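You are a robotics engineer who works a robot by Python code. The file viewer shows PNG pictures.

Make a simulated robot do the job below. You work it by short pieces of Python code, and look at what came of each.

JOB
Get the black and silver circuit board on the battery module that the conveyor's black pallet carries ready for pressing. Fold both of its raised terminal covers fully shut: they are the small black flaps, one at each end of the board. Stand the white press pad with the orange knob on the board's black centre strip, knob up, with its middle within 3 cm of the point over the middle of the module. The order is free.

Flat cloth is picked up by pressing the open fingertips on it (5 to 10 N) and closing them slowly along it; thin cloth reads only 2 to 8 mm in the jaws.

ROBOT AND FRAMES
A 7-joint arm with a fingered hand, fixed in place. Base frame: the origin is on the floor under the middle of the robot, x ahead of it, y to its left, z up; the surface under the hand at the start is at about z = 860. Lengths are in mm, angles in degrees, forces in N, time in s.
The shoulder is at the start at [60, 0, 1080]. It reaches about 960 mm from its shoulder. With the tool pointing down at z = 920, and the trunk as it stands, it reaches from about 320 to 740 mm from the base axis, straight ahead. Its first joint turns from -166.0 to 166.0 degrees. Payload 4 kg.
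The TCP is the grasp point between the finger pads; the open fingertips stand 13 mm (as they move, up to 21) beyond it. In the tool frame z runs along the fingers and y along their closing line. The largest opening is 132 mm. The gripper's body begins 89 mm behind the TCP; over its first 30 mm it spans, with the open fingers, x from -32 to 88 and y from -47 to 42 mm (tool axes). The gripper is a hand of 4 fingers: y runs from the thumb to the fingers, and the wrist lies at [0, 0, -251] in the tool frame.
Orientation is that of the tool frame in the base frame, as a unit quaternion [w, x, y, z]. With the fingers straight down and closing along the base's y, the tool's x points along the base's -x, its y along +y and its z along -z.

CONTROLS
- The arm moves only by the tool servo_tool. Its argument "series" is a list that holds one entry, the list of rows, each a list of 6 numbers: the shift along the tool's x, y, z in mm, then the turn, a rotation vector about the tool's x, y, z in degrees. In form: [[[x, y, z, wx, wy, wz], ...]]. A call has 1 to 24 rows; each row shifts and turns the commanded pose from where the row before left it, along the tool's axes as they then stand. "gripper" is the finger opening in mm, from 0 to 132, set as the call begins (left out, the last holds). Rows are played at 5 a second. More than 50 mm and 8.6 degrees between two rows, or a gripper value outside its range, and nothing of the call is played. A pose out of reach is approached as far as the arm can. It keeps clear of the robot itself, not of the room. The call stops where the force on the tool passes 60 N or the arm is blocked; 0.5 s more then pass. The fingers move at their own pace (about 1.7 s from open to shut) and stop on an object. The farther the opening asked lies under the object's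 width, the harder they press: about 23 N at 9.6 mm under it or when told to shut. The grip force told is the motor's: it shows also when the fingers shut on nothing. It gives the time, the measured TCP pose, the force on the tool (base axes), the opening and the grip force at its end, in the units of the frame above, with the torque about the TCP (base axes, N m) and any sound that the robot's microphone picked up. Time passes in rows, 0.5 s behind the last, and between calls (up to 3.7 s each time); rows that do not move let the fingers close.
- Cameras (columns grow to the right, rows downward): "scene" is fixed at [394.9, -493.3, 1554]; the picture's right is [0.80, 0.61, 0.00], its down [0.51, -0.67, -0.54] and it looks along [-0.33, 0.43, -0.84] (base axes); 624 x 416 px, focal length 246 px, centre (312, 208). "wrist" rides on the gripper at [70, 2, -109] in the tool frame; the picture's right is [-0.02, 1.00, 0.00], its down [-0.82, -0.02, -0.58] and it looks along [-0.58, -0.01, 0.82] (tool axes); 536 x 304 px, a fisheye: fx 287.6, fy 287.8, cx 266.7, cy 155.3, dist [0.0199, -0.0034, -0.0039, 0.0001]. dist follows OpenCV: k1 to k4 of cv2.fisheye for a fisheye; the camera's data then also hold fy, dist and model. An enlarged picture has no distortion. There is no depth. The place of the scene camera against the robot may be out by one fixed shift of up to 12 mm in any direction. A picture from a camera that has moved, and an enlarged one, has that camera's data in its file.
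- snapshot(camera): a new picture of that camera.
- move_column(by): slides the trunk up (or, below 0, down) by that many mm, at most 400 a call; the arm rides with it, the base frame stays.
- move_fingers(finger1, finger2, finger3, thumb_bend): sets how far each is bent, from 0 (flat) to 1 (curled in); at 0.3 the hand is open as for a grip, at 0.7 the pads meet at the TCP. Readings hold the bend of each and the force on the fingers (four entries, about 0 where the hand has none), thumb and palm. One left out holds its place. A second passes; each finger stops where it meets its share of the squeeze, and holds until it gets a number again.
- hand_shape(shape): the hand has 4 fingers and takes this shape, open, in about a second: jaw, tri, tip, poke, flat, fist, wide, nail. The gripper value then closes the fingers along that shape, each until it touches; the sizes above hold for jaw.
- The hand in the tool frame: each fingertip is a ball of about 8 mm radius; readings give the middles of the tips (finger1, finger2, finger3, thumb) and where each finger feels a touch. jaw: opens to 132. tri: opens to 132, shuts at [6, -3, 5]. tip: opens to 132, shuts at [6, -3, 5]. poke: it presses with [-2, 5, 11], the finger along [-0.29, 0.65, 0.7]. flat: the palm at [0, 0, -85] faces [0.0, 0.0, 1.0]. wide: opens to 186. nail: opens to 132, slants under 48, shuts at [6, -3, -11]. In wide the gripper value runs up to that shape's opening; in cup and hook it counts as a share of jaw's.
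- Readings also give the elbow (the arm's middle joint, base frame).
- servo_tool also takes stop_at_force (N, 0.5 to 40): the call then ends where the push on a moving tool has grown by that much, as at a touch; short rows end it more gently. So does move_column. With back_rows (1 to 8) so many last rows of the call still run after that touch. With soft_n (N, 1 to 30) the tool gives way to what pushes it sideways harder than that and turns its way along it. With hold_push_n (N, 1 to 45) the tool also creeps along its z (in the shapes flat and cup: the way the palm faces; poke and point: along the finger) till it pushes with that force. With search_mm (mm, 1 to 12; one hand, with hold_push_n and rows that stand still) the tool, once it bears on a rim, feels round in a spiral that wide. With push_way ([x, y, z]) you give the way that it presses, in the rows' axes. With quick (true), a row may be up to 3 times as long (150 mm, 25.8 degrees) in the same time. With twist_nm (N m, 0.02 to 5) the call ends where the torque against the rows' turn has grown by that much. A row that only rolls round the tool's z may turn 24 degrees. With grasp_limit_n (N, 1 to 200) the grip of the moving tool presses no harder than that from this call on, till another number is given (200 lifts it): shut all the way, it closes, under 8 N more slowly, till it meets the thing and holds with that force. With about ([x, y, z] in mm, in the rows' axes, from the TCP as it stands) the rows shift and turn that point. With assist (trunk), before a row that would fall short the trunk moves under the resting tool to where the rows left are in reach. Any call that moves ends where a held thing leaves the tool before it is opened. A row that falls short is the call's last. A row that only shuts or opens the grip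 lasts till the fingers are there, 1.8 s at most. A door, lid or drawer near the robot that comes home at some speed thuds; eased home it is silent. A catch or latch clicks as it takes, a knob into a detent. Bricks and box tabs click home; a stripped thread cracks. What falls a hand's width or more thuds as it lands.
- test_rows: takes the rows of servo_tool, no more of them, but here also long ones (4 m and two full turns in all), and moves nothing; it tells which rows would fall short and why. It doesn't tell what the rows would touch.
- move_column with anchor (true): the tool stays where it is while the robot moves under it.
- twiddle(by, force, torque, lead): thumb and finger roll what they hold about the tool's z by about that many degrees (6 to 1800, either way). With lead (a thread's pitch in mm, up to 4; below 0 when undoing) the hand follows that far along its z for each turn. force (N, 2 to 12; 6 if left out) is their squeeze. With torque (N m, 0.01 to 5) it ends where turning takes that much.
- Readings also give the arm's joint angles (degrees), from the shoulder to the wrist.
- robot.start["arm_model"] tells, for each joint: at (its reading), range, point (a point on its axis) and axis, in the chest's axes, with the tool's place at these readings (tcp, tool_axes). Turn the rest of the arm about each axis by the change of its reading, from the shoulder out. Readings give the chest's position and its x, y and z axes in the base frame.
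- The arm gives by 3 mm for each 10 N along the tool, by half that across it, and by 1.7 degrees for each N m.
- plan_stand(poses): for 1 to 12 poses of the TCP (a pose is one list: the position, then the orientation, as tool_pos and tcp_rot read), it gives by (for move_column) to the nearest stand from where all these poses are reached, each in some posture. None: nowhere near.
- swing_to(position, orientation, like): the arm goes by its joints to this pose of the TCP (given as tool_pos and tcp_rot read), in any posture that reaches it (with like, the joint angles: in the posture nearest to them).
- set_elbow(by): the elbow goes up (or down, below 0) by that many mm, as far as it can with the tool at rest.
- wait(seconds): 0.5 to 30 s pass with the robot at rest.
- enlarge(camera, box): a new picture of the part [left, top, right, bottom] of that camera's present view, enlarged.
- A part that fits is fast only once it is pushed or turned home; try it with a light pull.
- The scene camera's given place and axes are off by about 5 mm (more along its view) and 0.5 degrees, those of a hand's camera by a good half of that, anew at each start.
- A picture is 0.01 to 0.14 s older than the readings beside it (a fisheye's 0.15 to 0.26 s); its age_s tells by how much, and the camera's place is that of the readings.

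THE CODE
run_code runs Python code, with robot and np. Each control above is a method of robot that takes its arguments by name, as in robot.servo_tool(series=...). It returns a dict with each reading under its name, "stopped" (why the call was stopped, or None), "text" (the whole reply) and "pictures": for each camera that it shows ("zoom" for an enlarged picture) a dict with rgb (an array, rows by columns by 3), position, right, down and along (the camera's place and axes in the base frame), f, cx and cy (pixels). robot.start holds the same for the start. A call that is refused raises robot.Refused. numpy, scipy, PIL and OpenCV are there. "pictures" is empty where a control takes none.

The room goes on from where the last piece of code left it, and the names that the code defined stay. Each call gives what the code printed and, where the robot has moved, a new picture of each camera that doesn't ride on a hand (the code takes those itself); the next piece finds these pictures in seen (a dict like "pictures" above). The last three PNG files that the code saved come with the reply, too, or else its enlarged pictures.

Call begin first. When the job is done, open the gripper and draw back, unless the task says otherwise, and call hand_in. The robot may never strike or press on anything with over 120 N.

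Request:
begin()

```text
The code runs in /workdir/runs/start0.
time_s: 0.0
tool_pos: [373.1, -177.6, 1298.6]
tcp_rot: [0.001, 0.001, 1.0, 0.0]
ft_force: [0.6, 0.1, -0.1]
wrist_torque: [-0.02, -0.02, -0.04]
finger_gap: 132.0
grasp_force: 0.1
shape: jaw
bend: [0.3, 0.3, 0.3, 0.3]
finger forces: [0.1, 0.0, 0.1, 0.0, 0.0, 0.0]
fingertips: [[17.6, 74.5, 5.4], [-18.1, 74.1, 5.1], [-18.4, -74.3, 5.2], [18.3, -73.9, 5.8]]
joint angles: [44.6, 0.9, 15.3, 78.2, -0.2, 100.9, -119.3]
elbow: [93.8, -20.9, 1449.8]
trunk travel left (down, up): [-525.0, 65.0]
chest position: [0.5, -0.5, 1081.2]
chest axes: [[1.0, 0.0003, -0.0001], [-0.0003, 1.0, 0.0], [0.0001, 0.0, 1.0]]
at 0 s; pictures: scene
```

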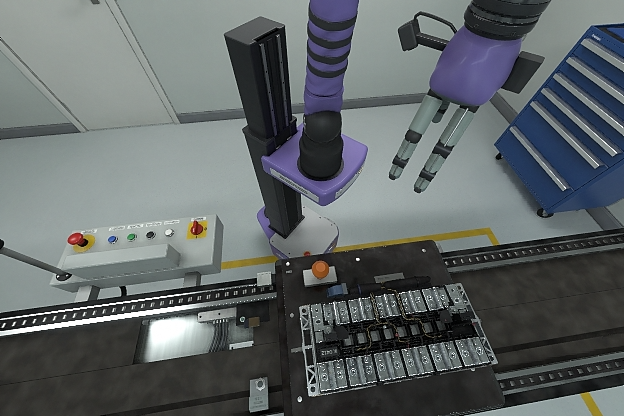

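```python
from PIL import Image
import json
print({k:v for k,v in robot.start.items() if k not in('pictures',)})
def save(p,name,scale=1):
    im=Image.fromarray(np.asarray(p['rgb']).astype(np.uint8))
    if scale!=1: im=im.resize((int(im.width*scale),int(im.height*scale)),Image.LANCZOS)
    im.save(name)
z=robot.enlarge(camera='scene',box=[270,230,510,410])
z0=z['pictures']['zoom']
print({k:v for k,v in z0.items() if k!='rgb'}, z0['rgb'].shape)
save(z0,'z0.png')
w=robot.snapshot(camera='wrist')
w0=w['pictures']['wrist']
print({k:v for k,v in w0.items() if k!='rgb'})
save(w0,'w0.png',2)
```

```text
{'stopped': None, 'text': 'time_s: 0.0\ntool_pos: [373.1, -177.6, 1298.6]\ntcp_rot: [0.001, 0.001, 1.0, 0.0]\nft_force: [0.6, 0.1, -0.1]\nwrist_torque: [-0.02, -0.02, -0.04]\nfinger_gap: 132.0\ngrasp_force: 0.1\nshape: jaw\nbend: [0.3, 0.3, 0.3, 0.3]\nfinger forces: [0.1, 0.0, 0.1, 0.0, 0.0, 0.0]\nfingertips: [[17.6, 74.5, 5.4], [-18.1, 74.1, 5.1], [-18.4, -74.3, 5.2], [18.3, -73.9, 5.8]]\njoint angles: [44.6, 0.9, 15.3, 78.2, -0.2, 100.9, -119.3]\nelbow: [93.8, -20.9, 1449.8]\ntrunk travel left (down, up): [-525.0, 65.0]\nchest position: [0.5, -0.5, 1081.2]\nchest axes: [[1.0, 0.0003, -0.0001], [-0.0003, 1.0, 0.0], [0.0001, 0.0, 1.0]]', 'time_s': 0.0, 'tool_pos': [373.1, -177.6, 1298.6], 'tcp_rot': [0.001, 0.001, 1.0, 0.0], 'ft_force': [0.6, 0.1, -0.1], 'wrist_torque': [-0.02, -0.02, -0.04], 'finger_gap': 132.0, 'grasp_force': 0.1, 'shape': 'jaw', 'bend': [0.3, 0.3, 0.3, 0.3], 'finger forces': [0.1, 0.0, 0.1, 0.0, 0.0, 0.0], 'fingertips': [[17.6, 74.5, 5.4], [-18.1, 74.1, 5.1], [-18.4, -74.3, 5.2], [18.3, -73.9, 5.8]], 'joint angles': [44.6, 0.9, 15.3, 78.2, -0.2, 100.9, -119.3], 'elbow': [93.8, -20.9, 1449.8], 'trunk travel left (down, up)': [-525.0, 65.0], 'chest position':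 [0.5, -0.5, 1081.2], 'chest axes': [[1.0, 0.0003, -0.0001], [-0.0003, 1.0, 0.0], [0.0001, 0.0, 1.0]], 'arm_model': {'at': [44.64, 0.85, 15.31, 78.16, -0.21, 100.92, -119.28], 'range': [[-164.0, 164.0], [-84.0, 118.0], [-147.0, 147.0], [2.0, 147.0], [-164.0, 164.0], [-115.0, 115.0], [-172.0, 172.0]], 'point': [[59.9, 0.0, -165.4], [59.9, 0.0, 0.2], [61.0, -1.2, 111.1], [96.5, -22.3, 369.2], [180.6, -69.8, 426.3], [372.7, -178.0, 469.2], [372.9, -178.0, 399.2]], 'axis': [[0.0001, 0.0, -1.0], [0.7026, 0.7115, 0.0001], [0.0105, -0.0105, 0.9999], [0.4899, 0.8718, 0.004], [0.8554, -0.4815, 0.1911], [0.4905, 0.8715, 0.0004], [0.0018, -0.0005, -1.0]], 'slides': [False, False, False, False, False, False, False], 'tcp': [373.2, -178.1, 217.9], 'tool_axes': [[-1.0, 0.0016, -0.0018], [0.0016, 1.0, -0.0005], [0.0018, -0.0005, -1.0]]}}
{'position': array([ 394.9, -493.3, 1554. ]), 'right': array([0.7958, 0.6056, 0.    ]), 'down': array([ 0.5092, -0.6691, -0.5412]), 'along': array([-0.3278,  0.4307, -0.8409]), 'f': 569.0, 'cx': 131.7, 'cy': -50.8, 'age_s': 0.109} (416, 624, 3)
{'position': array([ 303.8, -175.7, 1407.7]), 'right': array([ 2.700e-02,  9.996e-01, -6.000e-04]), 'down': array([ 0.815 , -0.0217,  0.5791]), 'along': array([ 0.5789, -0.0161, -0.8152]), 'f': 287.6, 'cx': 266.7, 'cy': 155.3, 'fy': 287.8, 'dist': array([ 0.0199, -0.0034, -0.0039,  0.0001]), 'model': 'fisheye', 'age_s': 0.211}
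at 0 s; pictures: z0.png, w0.png
```

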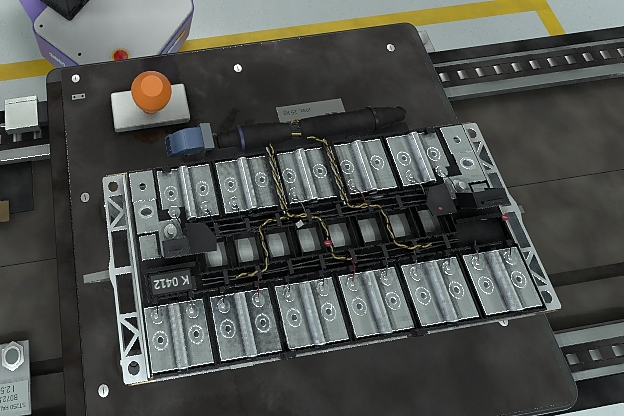

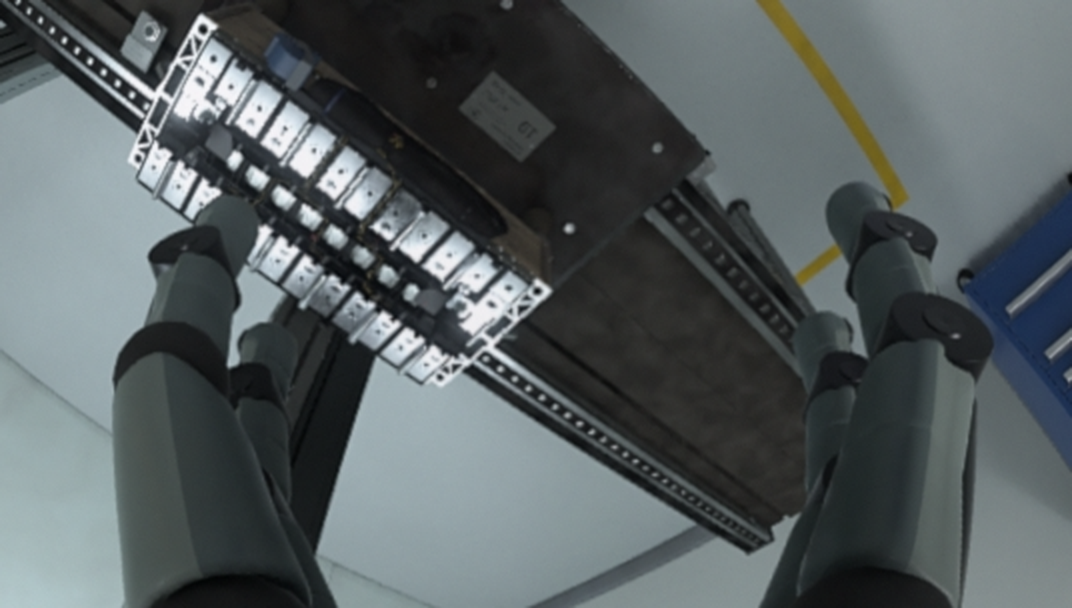

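```python
import cv2
from scipy.spatial.transform import Rotation as R
def ray(p,u,v):
    if p.get('model')=='fisheye':
        K=np.array([[p['f'],0,p['cx']],[0,p['fy'],p['cy']],[0,0,1.]])
        xy=cv2.fisheye.undistortPoints(np.array([[[u,v]]],float),K,np.array(p['dist'],float).reshape(4,1))[0,0]
    else:
        xy=[(u-p['cx'])/p['f'],(v-p['cy'])/p['f']]
    d=xy[0]*np.array(p['right'])+xy[1]*np.array(p['down'])+np.array(p['along'])
    return np.array(p['position'],float),d/np.linalg.norm(d)
def onz(p,u,v,z):
    o,d=ray(p,u,v); return o+d*(z-o[2])/d[2]
def tri(obs):
    A=np.zeros((3,3));b=np.zeros(3);L=[]
    for p,u,v in obs:
        o,d=ray(p,u,v);M=np.eye(3)-np.outer(d,d);A+=M;b+=M@o;L.append((M,o))
    X=np.linalg.solve(A,b)
    return X,[round(float(np.linalg.norm(M@(X-o))),1) for M,o in L]
def proj(p,X):
    d=np.array(X,float)-p['position'];c=np.array([d@p['right'],d@p['down'],d@p['along']])
    if p.get('model')=='fisheye':
        r=np.hypot(c[0],c[1]);th=np.arctan2(r,c[2]);k=p['dist']
        td=th*(1+k[0]*th**2+k[1]*th**4+k[2]*th**6+k[3]*th**8)
        return np.array([p['cx']+p['f']*td*c[0]/r,p['cy']+p['fy']*td*c[1]/r])
    return np.array([p['cx']+p['f']*c[0]/c[2],p['cy']+p['f']*c[1]/c[2]])
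def zoom(cam,box,name=None,scale=1):
    p=robot.enlarge(camera=cam,box=[int(b) for b in box])['pictures']['zoom']
    if name: save(p,name,scale)
    return p
zL=zoom('scene',[290,295,394,365],'zL.png',1.6)
zR=zoom('scene',[400,280,504,350],'zR.png',1.6)
zP=zoom('scene',[280,245,384,315],'zP.png',1.6)
for p in(zL,zR,zP): print(p['f'],p['cx'],p['cy'],p['rgb'].shape)
```

```text
1463.0 133.7 -517.0 (416, 624, 3)
1463.0 -520.0 -427.9 (416, 624, 3)
1463.0 193.1 -219.9 (416, 624, 3)
at 0 s; pictures: zL.png, zR.png, zP.png
```

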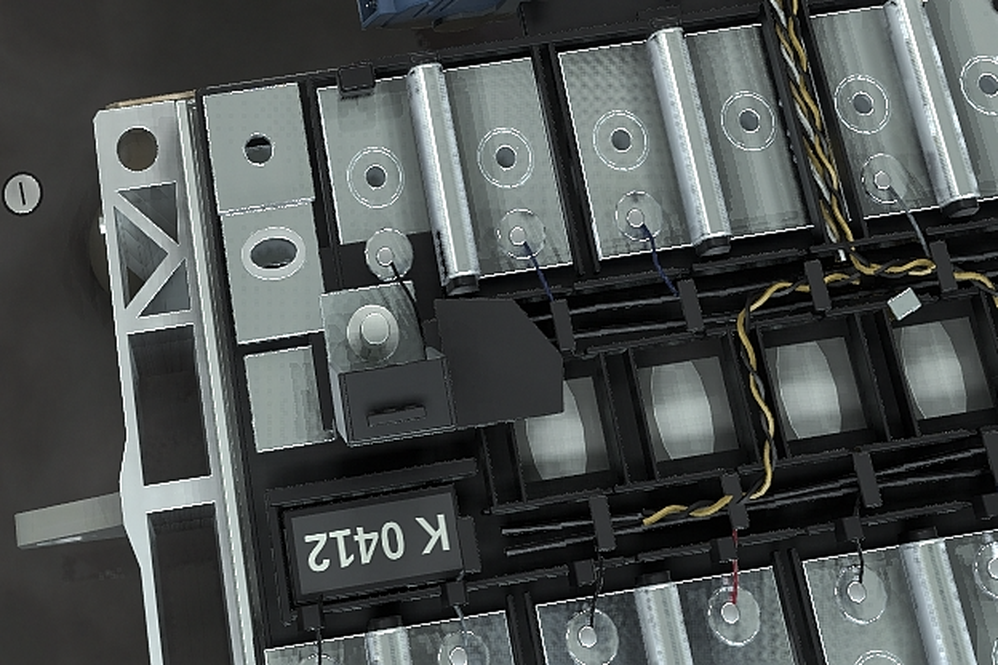

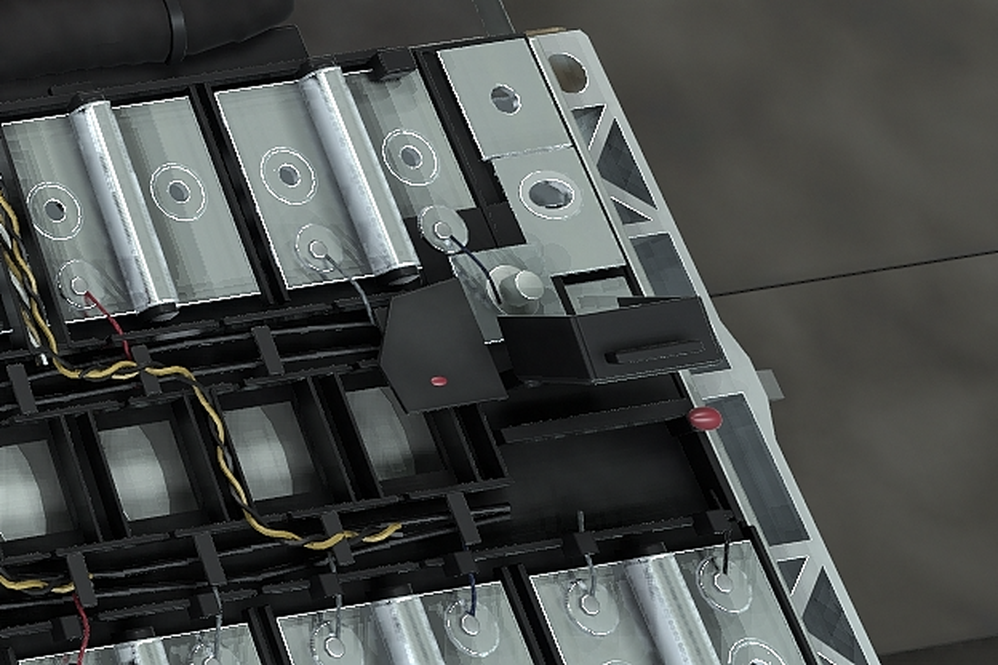

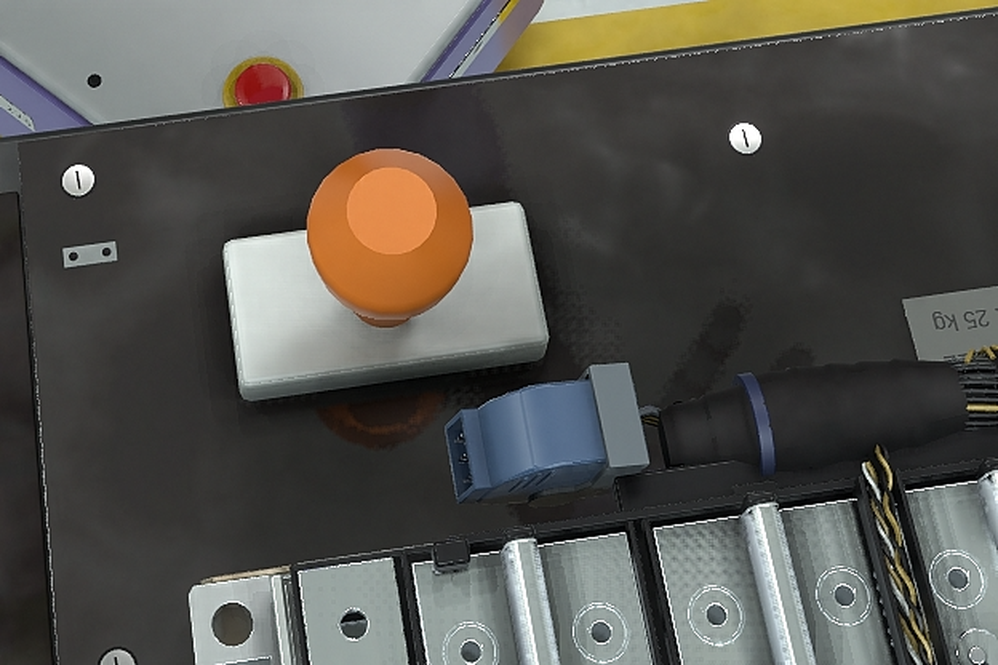

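```python
C=[]
for a,b in [((112,185),(204,29)),((133,367),(137,158)),((471,133),(537,288)),((548,300),(443,378))]:
    X,e=tri([(z0,*a),(w0,b[0]/2-.25,b[1]/2-.25)]);C.append(X);print(X.round(1),e)
C=np.array(C);print(C.mean(0))
print(np.linalg.norm(C[0]-C[1]),np.linalg.norm(C[0]-C[2]),np.linalg.norm(C[2]-C[3]),np.linalg.norm(C[1]-C[3]))
print(tri([(z0,237,68),(w0,253,2)]),tri([(z0,391,47),(w0,657/2,74)]))
print(onz(z0,150,110,880),onz(z0,150,85,940))
```

```text
[ 324.1 -423.7 1001.9] [4.1, 4.1]
[ 419.  -518.8 1003.5] [2.9, 2.9]
[ 564.5 -181.1 1005.1] [1.5, 1.5]
[ 665.5 -274.  1000.7] [3.0, 3.0]
[ 493.24996594 -349.38184544 1002.82838644]
134.35486914642593 341.5267960444458 137.34834863506762 347.4343049537548
(array([ 345.92731764, -203.08047596,  870.93031871]), [4.5, 4.5]) (array([486.47861896, -62.19584157, 877.03370288]), [3.3, 3.3])
[ 287.54131311 -316.23612101  880.        ] [ 280.54045869 -309.43718398  940.        ]
at 0 s; pictures: none, as the robot has not moved
```

```python
last=robot.start
def Rq(q): return R.from_quat([q[1],q[2],q[3],q[0]]).as_matrix()
def qR(M):
    q=R.from_matrix(M).as_quat();return [float(q[3]),float(q[0]),float(q[1]),float(q[2])]
def pose(): return np.array(last['tool_pos'],float),Rq(last['tcp_rot'])
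def brief(r):
    print('t',r['time_s'],'pos',r['tool_pos'],'rot',r['tcp_rot'],'F',r['ft_force'],'gap',r['finger_gap'],'grip',r['grasp_force'],'ff',r.get('finger forces'),'stop',r['stopped'], 'J',r.get('joint angles'))
    for l in r['text'].split('\n'):
        if 'sound' in l.lower() or 'heard' in l.lower() or 'short' in l.lower() or 'touch' in l.lower(): print('   ',l)
def call(fn,show=True,**k):
    global last
    r=getattr(robot,fn)(**k)
    if 'tool_pos' in r: last=r
    if show: brief(r)
    return r
def mkrows(P,M,step=30,astep=6,p0=None,M0=None):
    if p0 is None: p0,M0=pose()
    P=np.array(P,float)
    if M is None: M=M0
    rv=R.from_matrix(M0.T@M).as_rotvec()
    n=max(1,int(np.ceil(max(np.linalg.norm(P-p0)/step,np.degrees(np.linalg.norm(rv))/astep))))
    rows=[];Mc=M0.copy()
    for i in range(n):
        d=Mc.T@((P-p0)/n);rows.append([float(x) for x in list(d)+list(np.degrees(rv/n))])
        Mc=Mc@R.from_rotvec(rv/n).as_matrix()
    return rows
def goto(P,M=None,step=30,astep=6,show=True,**k):
    rows=mkrows(P,M,step,astep)
    for i in range(0,len(rows),24):
        r=call('servo_tool',show=show,series=[rows[i:i+24]],**k)
        if r['stopped']: break
    return r
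def down(yaw):
    M=np.array([[-1,0,0],[0,1,0],[0,0,-1.]])
    return R.from_euler('z',yaw,degrees=True).as_matrix()@M
def snap(name=None,scale=2):
    p=robot.snapshot(camera='wrist')['pictures']['wrist']
    if name: save(p,name,scale)
    return p
U=np.array([.7071,.7071,0]);V=np.array([.7071,-.7071,0]);Z=np.array([0,0,1.])
c0=np.array([493,-349,0.])
P=c0-60*V+1150*Z
print(robot.test_rows(series=[mkrows(P,down(-45))])['text'])
r=goto(P,down(-45))
print(r['text'])
call('wait',seconds=0.5)
w1=snap('w1.png')
```

```text
every row is in reach
fingertips at the last pose, as now bent (base frame): [[490.0, -242.0, 1144.0], [516.0, -267.0, 1144.0], [411.0, -372.0, 1144.0], [386.0, -347.0, 1144.0]]
t 2.1 pos [451.0, -306.1, 1148.5] rot [0.001, 0.384, 0.923, -0.002] F [0.0, 0.6, 0.3] gap 132.0 grip 0.0 ff [0.0, 0.0, 0.0, 0.0, 0.0, 0.0] stop None J [43.6, 20.4, 8.0, 78.6, -3.0, 81.0, -80.6]
time_s: 2.1
tool_pos: [451.0, -306.1, 1148.5]
tcp_rot: [0.001, 0.384, 0.923, -0.002]
ft_force: [0.0, 0.6, 0.3]
wrist_torque: [-0.03, -0.02, 0.04]
finger_gap: 132.0
grasp_force: 0.0
shape: jaw
bend: [0.3, 0.3, 0.3, 0.3]
finger forces: [0.0, 0.0, 0.0, 0.0, 0.0, 0.0]
fingertips: [[17.6, 74.5, 5.4], [-18.1, 74.1, 5.1], [-18.4, -74.3, 5.2], [18.3, -73.9, 5.8]]
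joint angles: [43.6, 20.4, 8.0, 78.6, -3.0, 81.0, -80.6]
elbow: [182.9, -108.2, 1411.0]
joints allow a turn about the tool's z of: [270.0, -100.0]
trunk travel left (down, up): [-525.0, 65.0]
chest position: [0.2, -0.2, 1081.2]
chest axes: [[1.0, 0.0002, 0.0002], [-0.0002, 1.0, -0.0004], [-0.0002, 0.0004, 1.0]]
t 2.6 pos [451.4, -306.3, 1148.0] rot [0.002, 0.382, 0.924, -0.002] F [0.1, -0.8, 0.3] gap 132.0 grip 0.0 ff [0.1, 0.0, 0.0, 0.1, 0.1, 0.1] stop None J [43.6, 20.4, 8.0, 78.7, -3.0, 80.9, -80.7]
at 3 s; pictures: scene, w1.png
```

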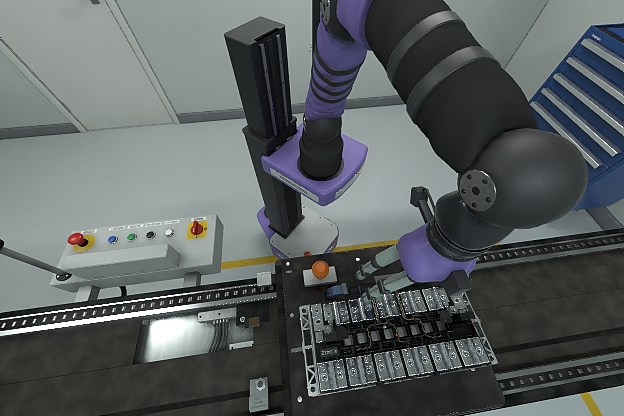

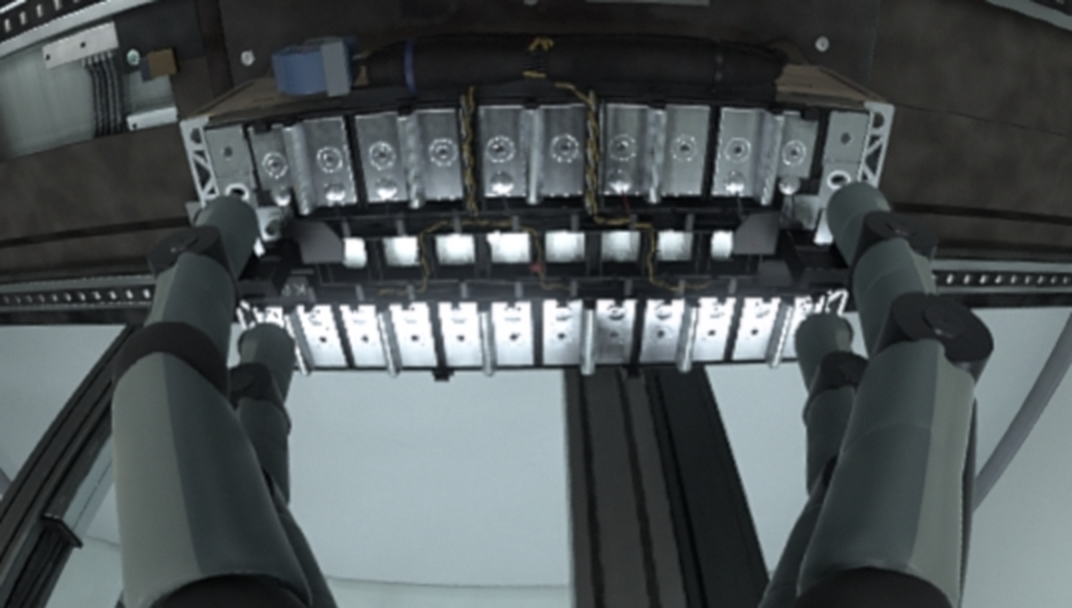

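```python
P=c0-40*V+125*U+1110*Z
r=goto(P,down(-45))
call('wait',seconds=0.5)
w2=snap('w2.png')
z2=zoom('wrist',[187,75,347,185],'z2.png',1.8)
print({k:v for k,v in z2.items() if k!='rgb'},z2['rgb'].shape)
```

```text
t 4.1 pos [552.7, -232.2, 1110.1] rot [-0.004, 0.381, 0.924, -0.001] F [-0.9, -0.2, -0.1] gap 132.0 grip 0.0 ff [0.1, 0.0, 0.0, 0.0, 0.0, 0.1] stop None J [31.5, 29.9, 10.1, 70.5, -5.2, 80.5, -66.8]
t 4.6 pos [552.6, -232.2, 1110.3] rot [-0.004, 0.381, 0.924, 0.0] F [0.3, 1.0, -0.5] gap 132.0 grip 0.0 ff [0.1, 0.0, 0.0, 0.1, 0.0, 0.0] stop None J [31.5, 29.9, 10.1, 70.5, -5.1, 80.4, -66.9]
{'position': array([ 505.8, -183.4, 1218.3]), 'right': array([ 0.7239,  0.69  , -0.0027]), 'down': array([ 0.5665, -0.592 ,  0.5732]), 'along': array([ 0.3938, -0.4165, -0.8194]), 'f': 916.5, 'cx': 266.8, 'cy': 353.5, 'age_s': 0.2} (536, 536, 3)
at 5 s; pictures: scene, w2.png, z2.png
```

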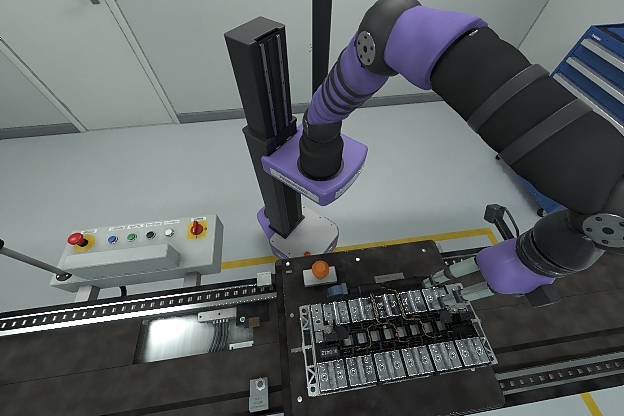

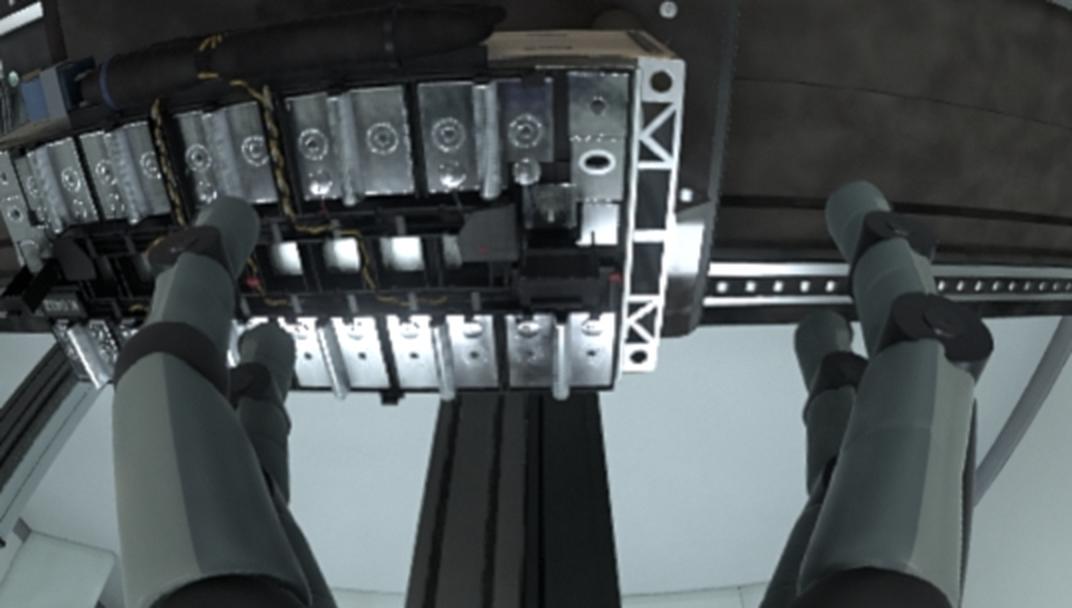

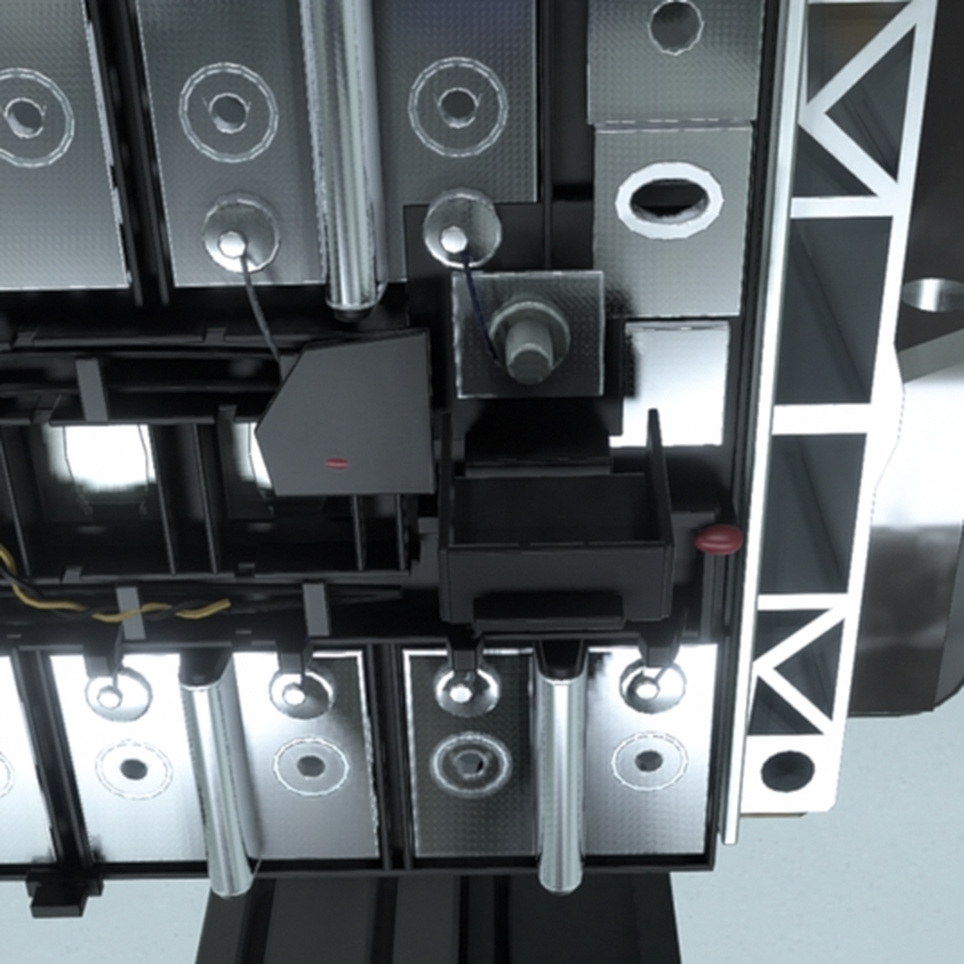

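```python
def uv(X):
    X=np.array(X);d=X-c0;return np.array([d@U,d@V,X[2]]).round(1)
def W(u,v,z): return c0+u*U+v*V+z*Z
M=down(-135)
M=R.from_rotvec(V*np.radians(20)).as_matrix()@M
print(M[:,2],uv(c0+M[:,2]*100))
P=W(190,0,1095)
print(robot.test_rows(series=[mkrows(P,M)])['text'])
```

```text
[ 0.24184254  0.24184254 -0.93969377] [ 34.2  -0.  -94. ]
every row is in reach
fingertips at the last pose, as now bent (base frame): [[693.0, -255.0, 1097.0], [669.0, -279.0, 1085.0], [565.0, -174.0, 1085.0], [589.0, -150.0, 1097.0]]
at 5 s; pictures: scene
```

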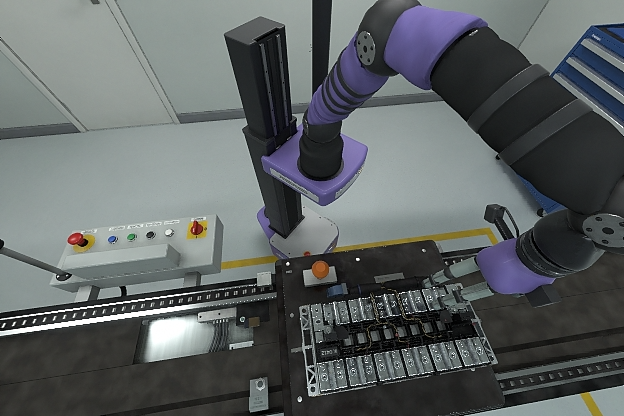

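```python
M=R.from_rotvec(V*np.radians(-20)).as_matrix()@down(-135)
P=W(190,0,1085)
t=robot.test_rows(series=[mkrows(P,M)])['text'];print(t)
if 'every row' in t:
    goto(W(190,0,1110),M)
    goto(P,M)
    call('wait',seconds=0.5)
    w3=snap('w3.png')
    q=proj(w3,W(140,0,1020));print(q)
    z3=zoom('wrist',[q[0]-70,q[1]-70,q[0]+70,q[1]+70],'z3.png',1.8)
```

```text
every row is in reach
fingertips at the last pose, as now bent (base frame): [[690.0, -258.0, 1076.0], [666.0, -281.0, 1088.0], [562.0, -176.0, 1087.0], [586.0, -152.0, 1075.0]]
t 8.2 pos [628.4, -215.7, 1110.4] rot [0.066, 0.911, 0.376, -0.158] F [-0.1, -0.2, 0.5] gap 132.0 grip 0.0 ff [0.0, 0.0, 0.1, 0.1, 0.0, 0.0] stop None J [11.3, 56.0, -11.8, 24.9, -8.4, 108.4, 24.4]
t 8.8 pos [627.9, -213.3, 1085.9] rot [0.066, 0.91, 0.376, -0.159] F [0.1, 0.9, -0.1] gap 132.0 grip 0.0 ff [0.0, 0.0, 0.1, 0.0, 0.0, 0.0] stop None J [10.2, 52.9, -11.8, 35.6, -8.4, 101.1, 26.1]
t 9.3 pos [628.1, -213.0, 1086.0] rot [0.066, 0.91, 0.377, -0.158] F [-0.7, -0.5, -0.6] gap 132.0 grip 0.1 ff [0.1, 0.0, 0.0, 0.1, 0.0, 0.0] stop None J [10.2, 52.9, -11.8, 35.6, -8.4, 101.0, 26.1]
[268.82018406 112.91153437]
at 9 s; pictures: scene, w3.png, z3.png
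```

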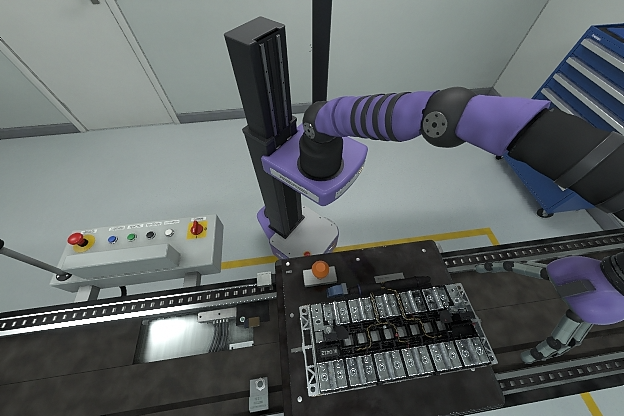

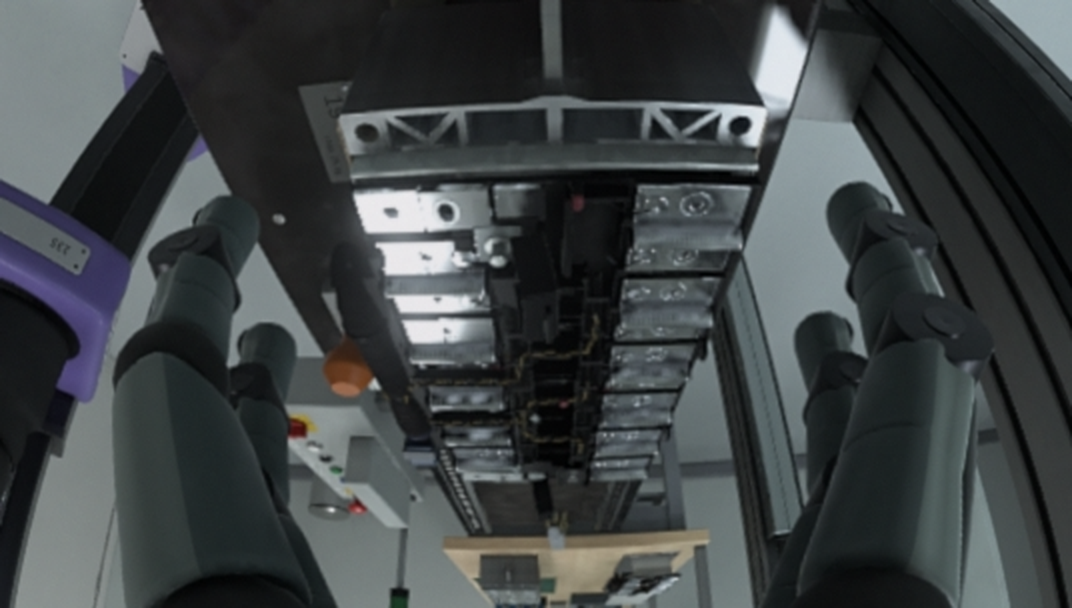

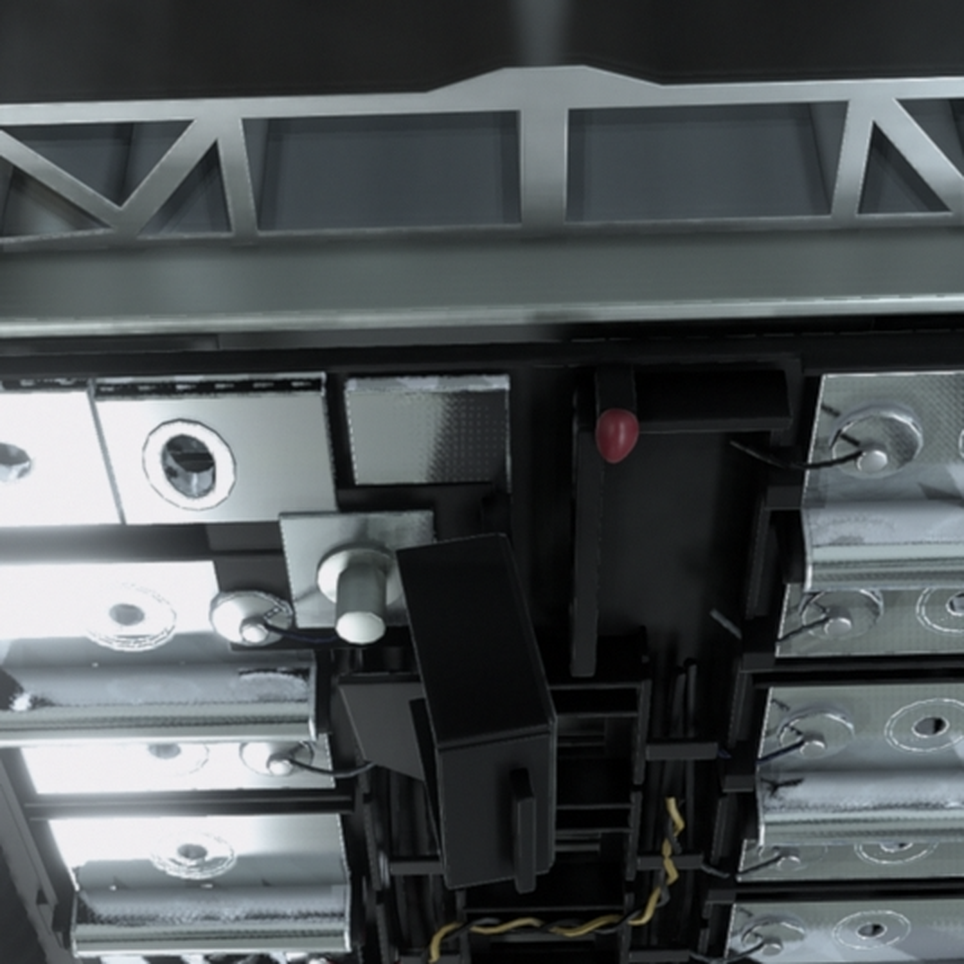

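```python
def S(p,u,v,s=1.8): return (p,(u+.5)/s-.5,(v+.5)/s-.5)
pts={'open_free_out':((672,545),(440,750),(699,297)),'top_free_out':((668,617),(555,720),(729,368)),'open_free_in':((441,548),(447,888),(575,317)),'top_free_in':((442,620),(553,865),(594,381)),
'open_hinge_out':((654,410),(397,550),(620,298)),'bolt':((529,364),(360,627),(529,286)),'oval':((669,201),(188,464),(549,195)),'plateA':((604,271),(280,513),None),'plateB':((604,396),(433,511),None),'red':((718,540),(617,432),(704,418)),'pent':((428,333),(340,686),(459,279))}
for k,(a,b,c) in pts.items():
    X,e=tri([S(z2,*a),S(z3,*b)])
    s=''
    if c: 
        X2,e2=tri([S(z2,*a),S(z3,*b),S(zR,*c,1.6)]);s=(uv(X2),e2,(proj(zR,X)*1.6).round(),c)
    print(k,uv(X),e,s)
```

```text
open_free_out [ 145.1   -5.9 1056. ] [1.0, 1.0] (array([ 144. ,   -8.8, 1056.4]), [1.8, 3.7, 5.0], array([729., 336.]), (699, 297))
top_free_out [ 145.5    5.8 1053.1] [0.7, 0.7] (array([ 144.8,    3.3, 1053.7]), [1.3, 3.1, 4.1], array([752., 402.]), (729, 368))
open_free_in [ 118.4   -6.  1055.5] [0.8, 0.8] (array([ 117.7,   -8.8, 1056.1]), [1.7, 3.4, 4.7], array([600., 355.]), (575, 317))
top_free_in [ 118.     6.  1052.7] [0.7, 0.7] (array([ 117.6,    2.8, 1053.6]), [1.6, 3.7, 5.0], array([619., 424.]), (594, 381))
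open_hinge_out [ 145.1  -10.2 1029.7] [0.6, 0.6] (array([ 144.1,  -13.1, 1030. ]), [2.1, 3.4, 5.2], array([648., 336.]), (620, 298))
bolt [ 129.3  -15.5 1026.8] [0.7, 0.7] (array([ 128.1,  -18.3, 1026.9]), [2.3, 3.3, 5.1], array([557., 322.]), (529, 286))
oval [ 147.1  -33.3 1018. ] [0.7, 0.7] (array([ 145.8,  -36.1, 1017.9]), [2.6, 3.3, 5.4], array([578., 231.]), (549, 195))
plateA [ 139.1  -24.1 1018. ] [0.8, 0.8] 
plateB [ 139.4   -6.7 1018.6] [0.7, 0.7] 
red [ 155.4   13.3 1023.3] [0.6, 0.6] (array([ 154.5,   10.4, 1023.8]), [1.9, 3.5, 5.0], array([733., 456.]), (704, 418))
pent [ 116.4  -19.1 1025.1] [0.9, 0.9] (array([ 115.1,  -21.8, 1025. ]), [2.4, 3.4, 5.2], array([488., 314.]), (459, 279))
at 9 s; pictures: none, as the robot has not moved
```

```python
def onu(p,px,py,u):
    o,d=ray(p,px,py);t=(u-(o-c0)@U)/(d@U);return o+t*d
print('top hinge',uv(onu(*S(z3,503,533),145.2)))
def bearing(p,px,py):
    o,d=ray(p,px/2,py/2);return uv(o)[:2],np.array([d@U,d@V])
for a,b in [((570,560),(414,560)),((745,560),(616,560))]:
    o1,d1=bearing(w1,*a);o2,d2=bearing(w2,*b)
    t=np.linalg.solve(np.c_[d1,-d2],o2-o1);print('post',o1+t[0]*d1)
goto(W(150,-20,1120),down(-100))
goto(W(0,-40,1120),down(-45))
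goto(W(-130,-30,1100),down(-45))
call('wait',seconds=0.5)
w4=snap('w4.png')
q=proj(w4,W(-135,0,1030));print(q)
z4=zoom('wrist',[q[0]-70,q[1]-70,q[0]+70,q[1]+70],'z4.png',1.8)
```

```text
top hinge [ 145.2    1.7 1028.1]
post [ 21.35071924 292.77912203]
post [186.91662772 341.90114352]
t 11.1 pos [584.3, -229.7, 1119.9] rot [0.003, 0.768, 0.641, -0.004] F [0.6, -0.2, -0.5] gap 132.0 grip 0.0 ff [0.0, 0.0, 0.0, 0.0, 0.0, 0.0] stop None J [23.4, 34.3, -0.3, 61.1, -0.3, 84.6, -13.3]
t 13.5 pos [464.8, -321.5, 1119.6] rot [-0.002, 0.377, 0.926, 0.001] F [0.2, 0.5, -0.3] gap 132.0 grip 0.1 ff [0.0, 0.1, 0.0, 0.1, 0.0, 0.0] stop None J [44.0, 24.5, 7.9, 77.5, -3.2, 78.5, -81.6]
t 14.9 pos [379.7, -418.9, 1098.3] rot [-0.002, 0.385, 0.923, 0.004] F [0.4, -0.3, -1.2] gap 132.0 grip 0.1 ff [0.0, 0.0, 0.1, 0.0, 0.2, 0.1] stop None J [56.0, 26.7, 4.7, 77.5, -1.9, 76.3, -96.0]
t 15.4 pos [379.9, -419.6, 1098.8] rot [-0.002, 0.385, 0.923, 0.003] F [0.4, 0.4, 0.4] gap 132.0 grip 0.0 ff [0.0, 0.0, 0.0, 0.0, 0.1, 0.0] stop None J [56.0, 26.6, 4.7, 77.4, -2.0, 76.4, -96.0]
[260.27518314 124.23169306]
at 15 s; pictures: scene, w4.png, z4.png
```

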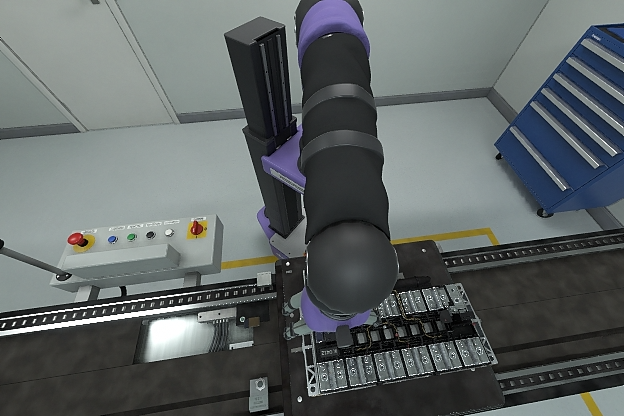

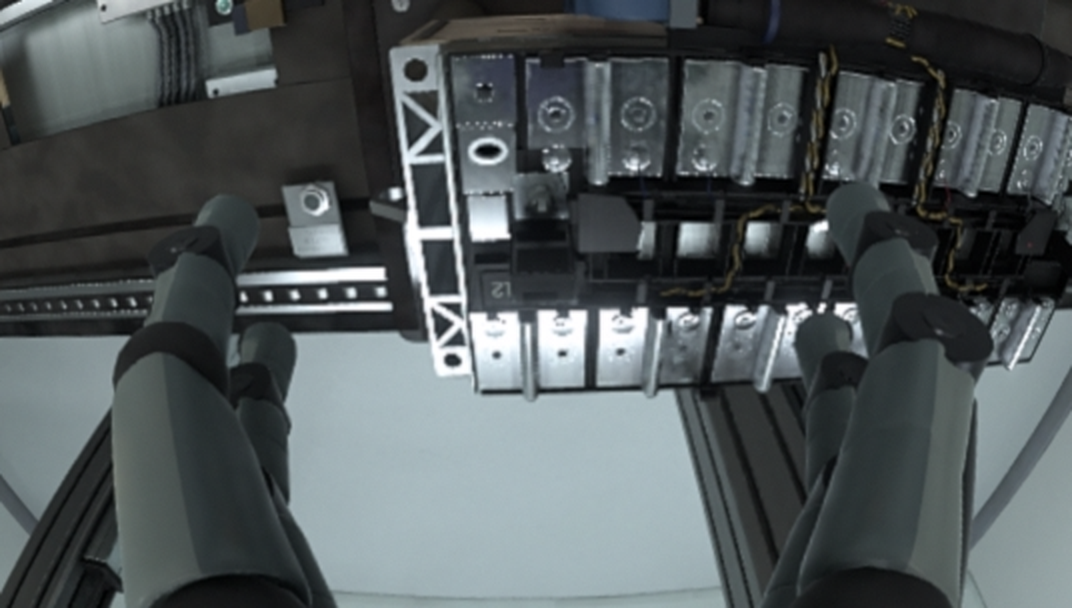

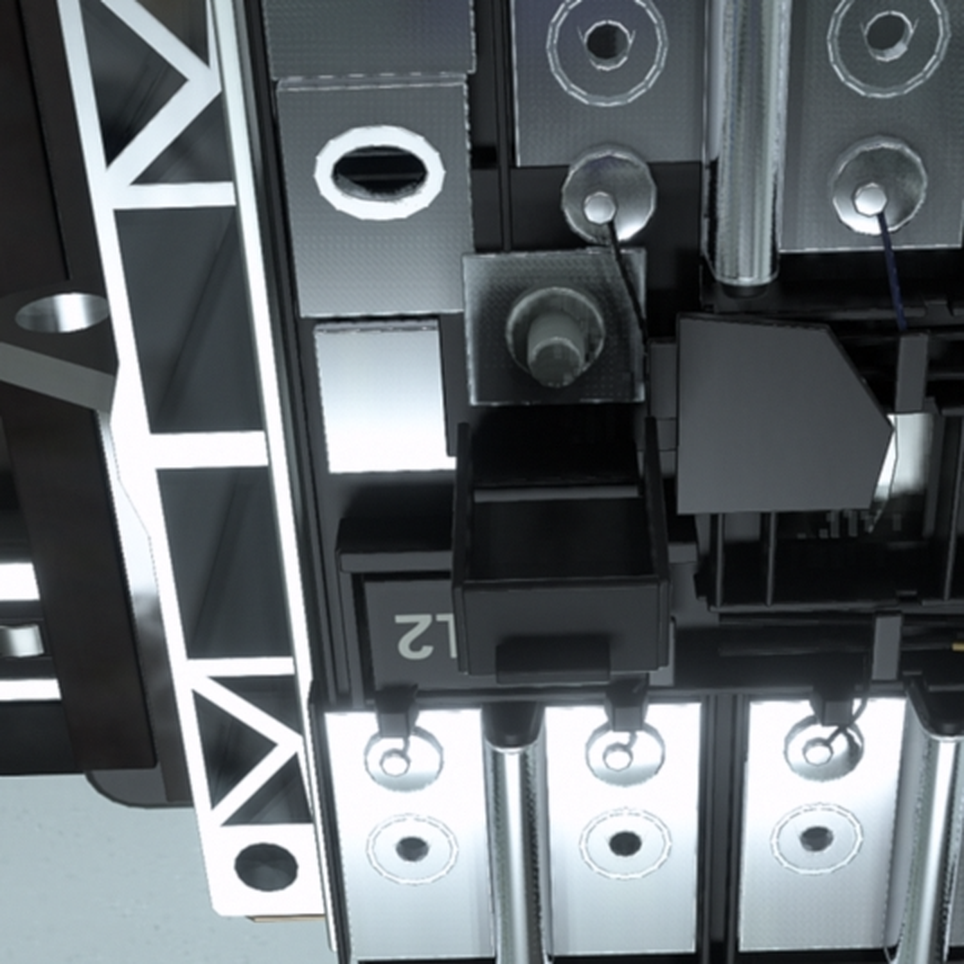

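```python
M=R.from_rotvec(V*np.radians(-15)).as_matrix()@down(-135)
P=W(-85,0,1095)
t=robot.test_rows(series=[mkrows(P,M)])['text'];print(t)
if 'every row' in t:
    goto(P,M)
    call('wait',seconds=0.5)
    w5=snap('w5.png')
    q=proj(w5,W(-130,0,1030));print(q)
    z5=zoom('wrist',[q[0]-70,q[1]-70,q[0]+70,q[1]+70],'z5.png',1.8)
```

```text
every row is in reach
fingertips at the last pose, as now bent (base frame): [[495.0, -450.0, 1087.0], [470.0, -474.0, 1096.0], [366.0, -369.0, 1095.0], [390.0, -345.0, 1086.0]]
t 19.1 pos [431.2, -408.0, 1094.8] rot [0.054, 0.917, 0.376, -0.12] F [0.1, -0.5, -0.6] gap 132.0 grip 0.1 ff [0.0, 0.0, 0.0, 0.0, 0.0, 0.0] stop None J [32.3, 31.3, -13.9, 72.7, -8.2, 76.6, 3.1]
t 19.6 pos [431.3, -408.0, 1094.6] rot [0.054, 0.917, 0.376, -0.12] F [0.5, -0.1, 0.0] gap 132.0 grip 0.1 ff [0.0, 0.0, 0.0, 0.0, 0.0, 0.0] stop None J [32.3, 31.2, -13.9, 72.8, -8.2, 76.6, 3.0]
[268.27451827 116.66827288]
at 20 s; pictures: scene, w5.png, z5.png
```

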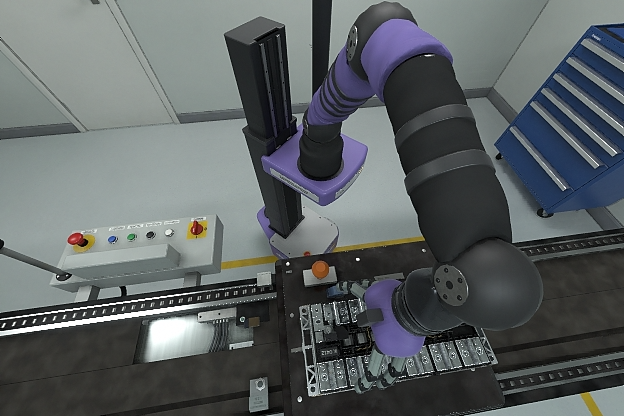

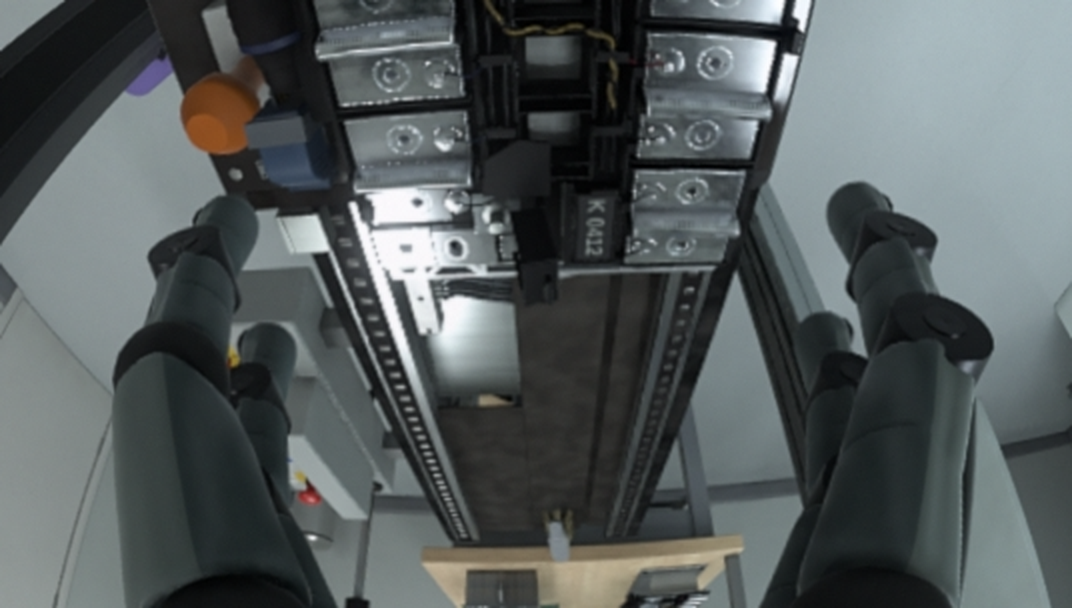

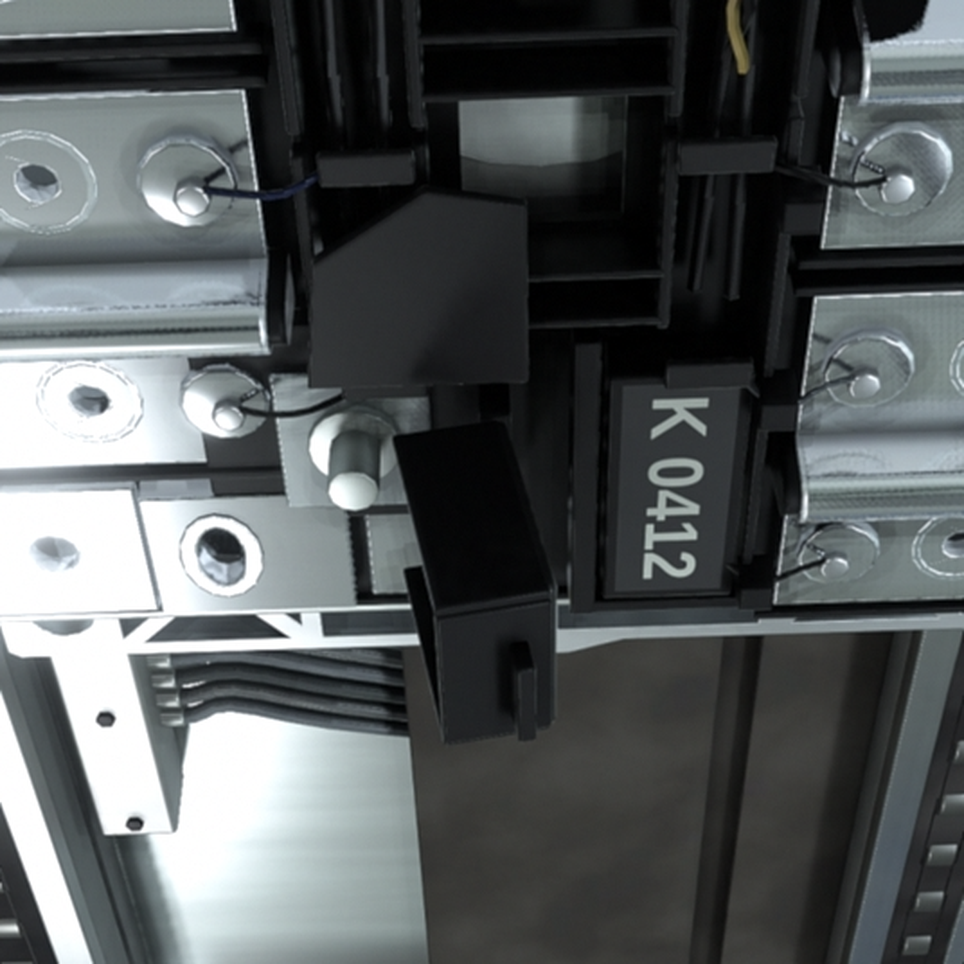

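```python
pts={'open_free_in':((667,578),(436,615)),'top_free_in':((667,666),(556,589)),'open_free_out':((454,586),(445,743)),'top_free_out':((459,672),(553,722)),
'open_hinge_in':((651,420),(394,436)),'open_hinge_out':((462,425),(405,570)),'bolt':((555,363),(353,491)),'oval':((380,172),(221,555)),'pent1':((679,316),(309,386)),'pent2':((678,513),(528,382)),'pent3':((893,425),(430,188))}
for k,(a,b) in pts.items():
    X,e=tri([S(z4,*a),S(z5,*b)])
    print(k,uv(X),e)
print('top hinge',uv(onu(*S(z5,503,421),-118)))
goto(W(-60,-20,1130),down(-135))
r=call('hand_shape',shape='poke');print(r['text'])
w6=snap('w6.png')
```

```text
open_free_in [-117.8   -5.4 1057.4] [0.8, 0.8]
top_free_in [-117.4    6.3 1054.8] [0.7, 0.7]
open_free_out [-137.8   -5.1 1056.9] [0.5, 0.5]
top_free_out [-138.     6.4 1054.3] [0.5, 0.5]
open_hinge_in [-117.7   -9.5 1031.5] [0.4, 0.4]
open_hinge_out [-137.5   -9.5 1031.4] [0.4, 0.4]
bolt [-127.7  -14.8 1028.7] [0.6, 0.6]
oval [-145.2  -32.5 1019.8] [0.7, 0.7]
pent1 [-114.7  -18.6 1026.4] [0.7, 0.7]
pent2 [-114.5    4.6 1027. ] [0.7, 0.7]
pent3 [ -91.4   -4.8 1025.9] [0.8, 0.8]
top hinge [-118.     2.4 1029.7]
t 21.3 pos [436.6, -376.9, 1131.0] rot [0.001, 0.923, 0.384, 0.001] F [0.0, -0.1, 0.0] gap 132.0 grip 0.0 ff [0.0, 0.0, 0.0, 0.1, 0.0, 0.0] stop None J [38.7, 27.0, -9.8, 71.6, 4.4, 81.6, -3.4]
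t 22.9 pos [436.3, -375.7, 1131.8] rot [0.001, 0.923, 0.384, 0.0] F [0.4, -0.1, 0.7] gap 0.0 grip 0.0 ff [0.1, 0.1, 0.0, 0.1, 0.0, 0.0] stop None J [38.8, 27.0, -9.8, 71.5, 4.4, 81.8, -3.4]
time_s: 22.9
tool_pos: [436.3, -375.7, 1131.8]
tcp_rot: [0.001, 0.923, 0.384, 0.0]
ft_force: [0.4, -0.1, 0.7]
wrist_torque: [0.01, 0.0, -0.02]
finger_gap: 0.0
grasp_force: 0.0
shape: poke
bend: [0.81, 0.8, 0.8, 0.31]
finger forces: [0.1, 0.1, 0.0, 0.1, 0.0, 0.0]
fingertips: [[18.1, 9.5, -32.4], [-18.1, 9.1, -30.3], [-17.7, -9.5, -30.0], [0.4, 0.9, 5.9]]
joint angles: [38.8, 27.0, -9.8, 71.5, 4.4, 81.8, -3.4]
elbow: [212.1, -132.0, 1391.6]
trunk travel left (down, up): [-525.0, 65.0]
chest position: [-1.1, -0.6, 1079.9]
chest axes: [[1.0, 0.0018, 0.0001], [-0.0018, 1.0, 0.0], [-0.0001, 0.0, 1.0]]
at 23 s; pictures: scene, w6.png
```

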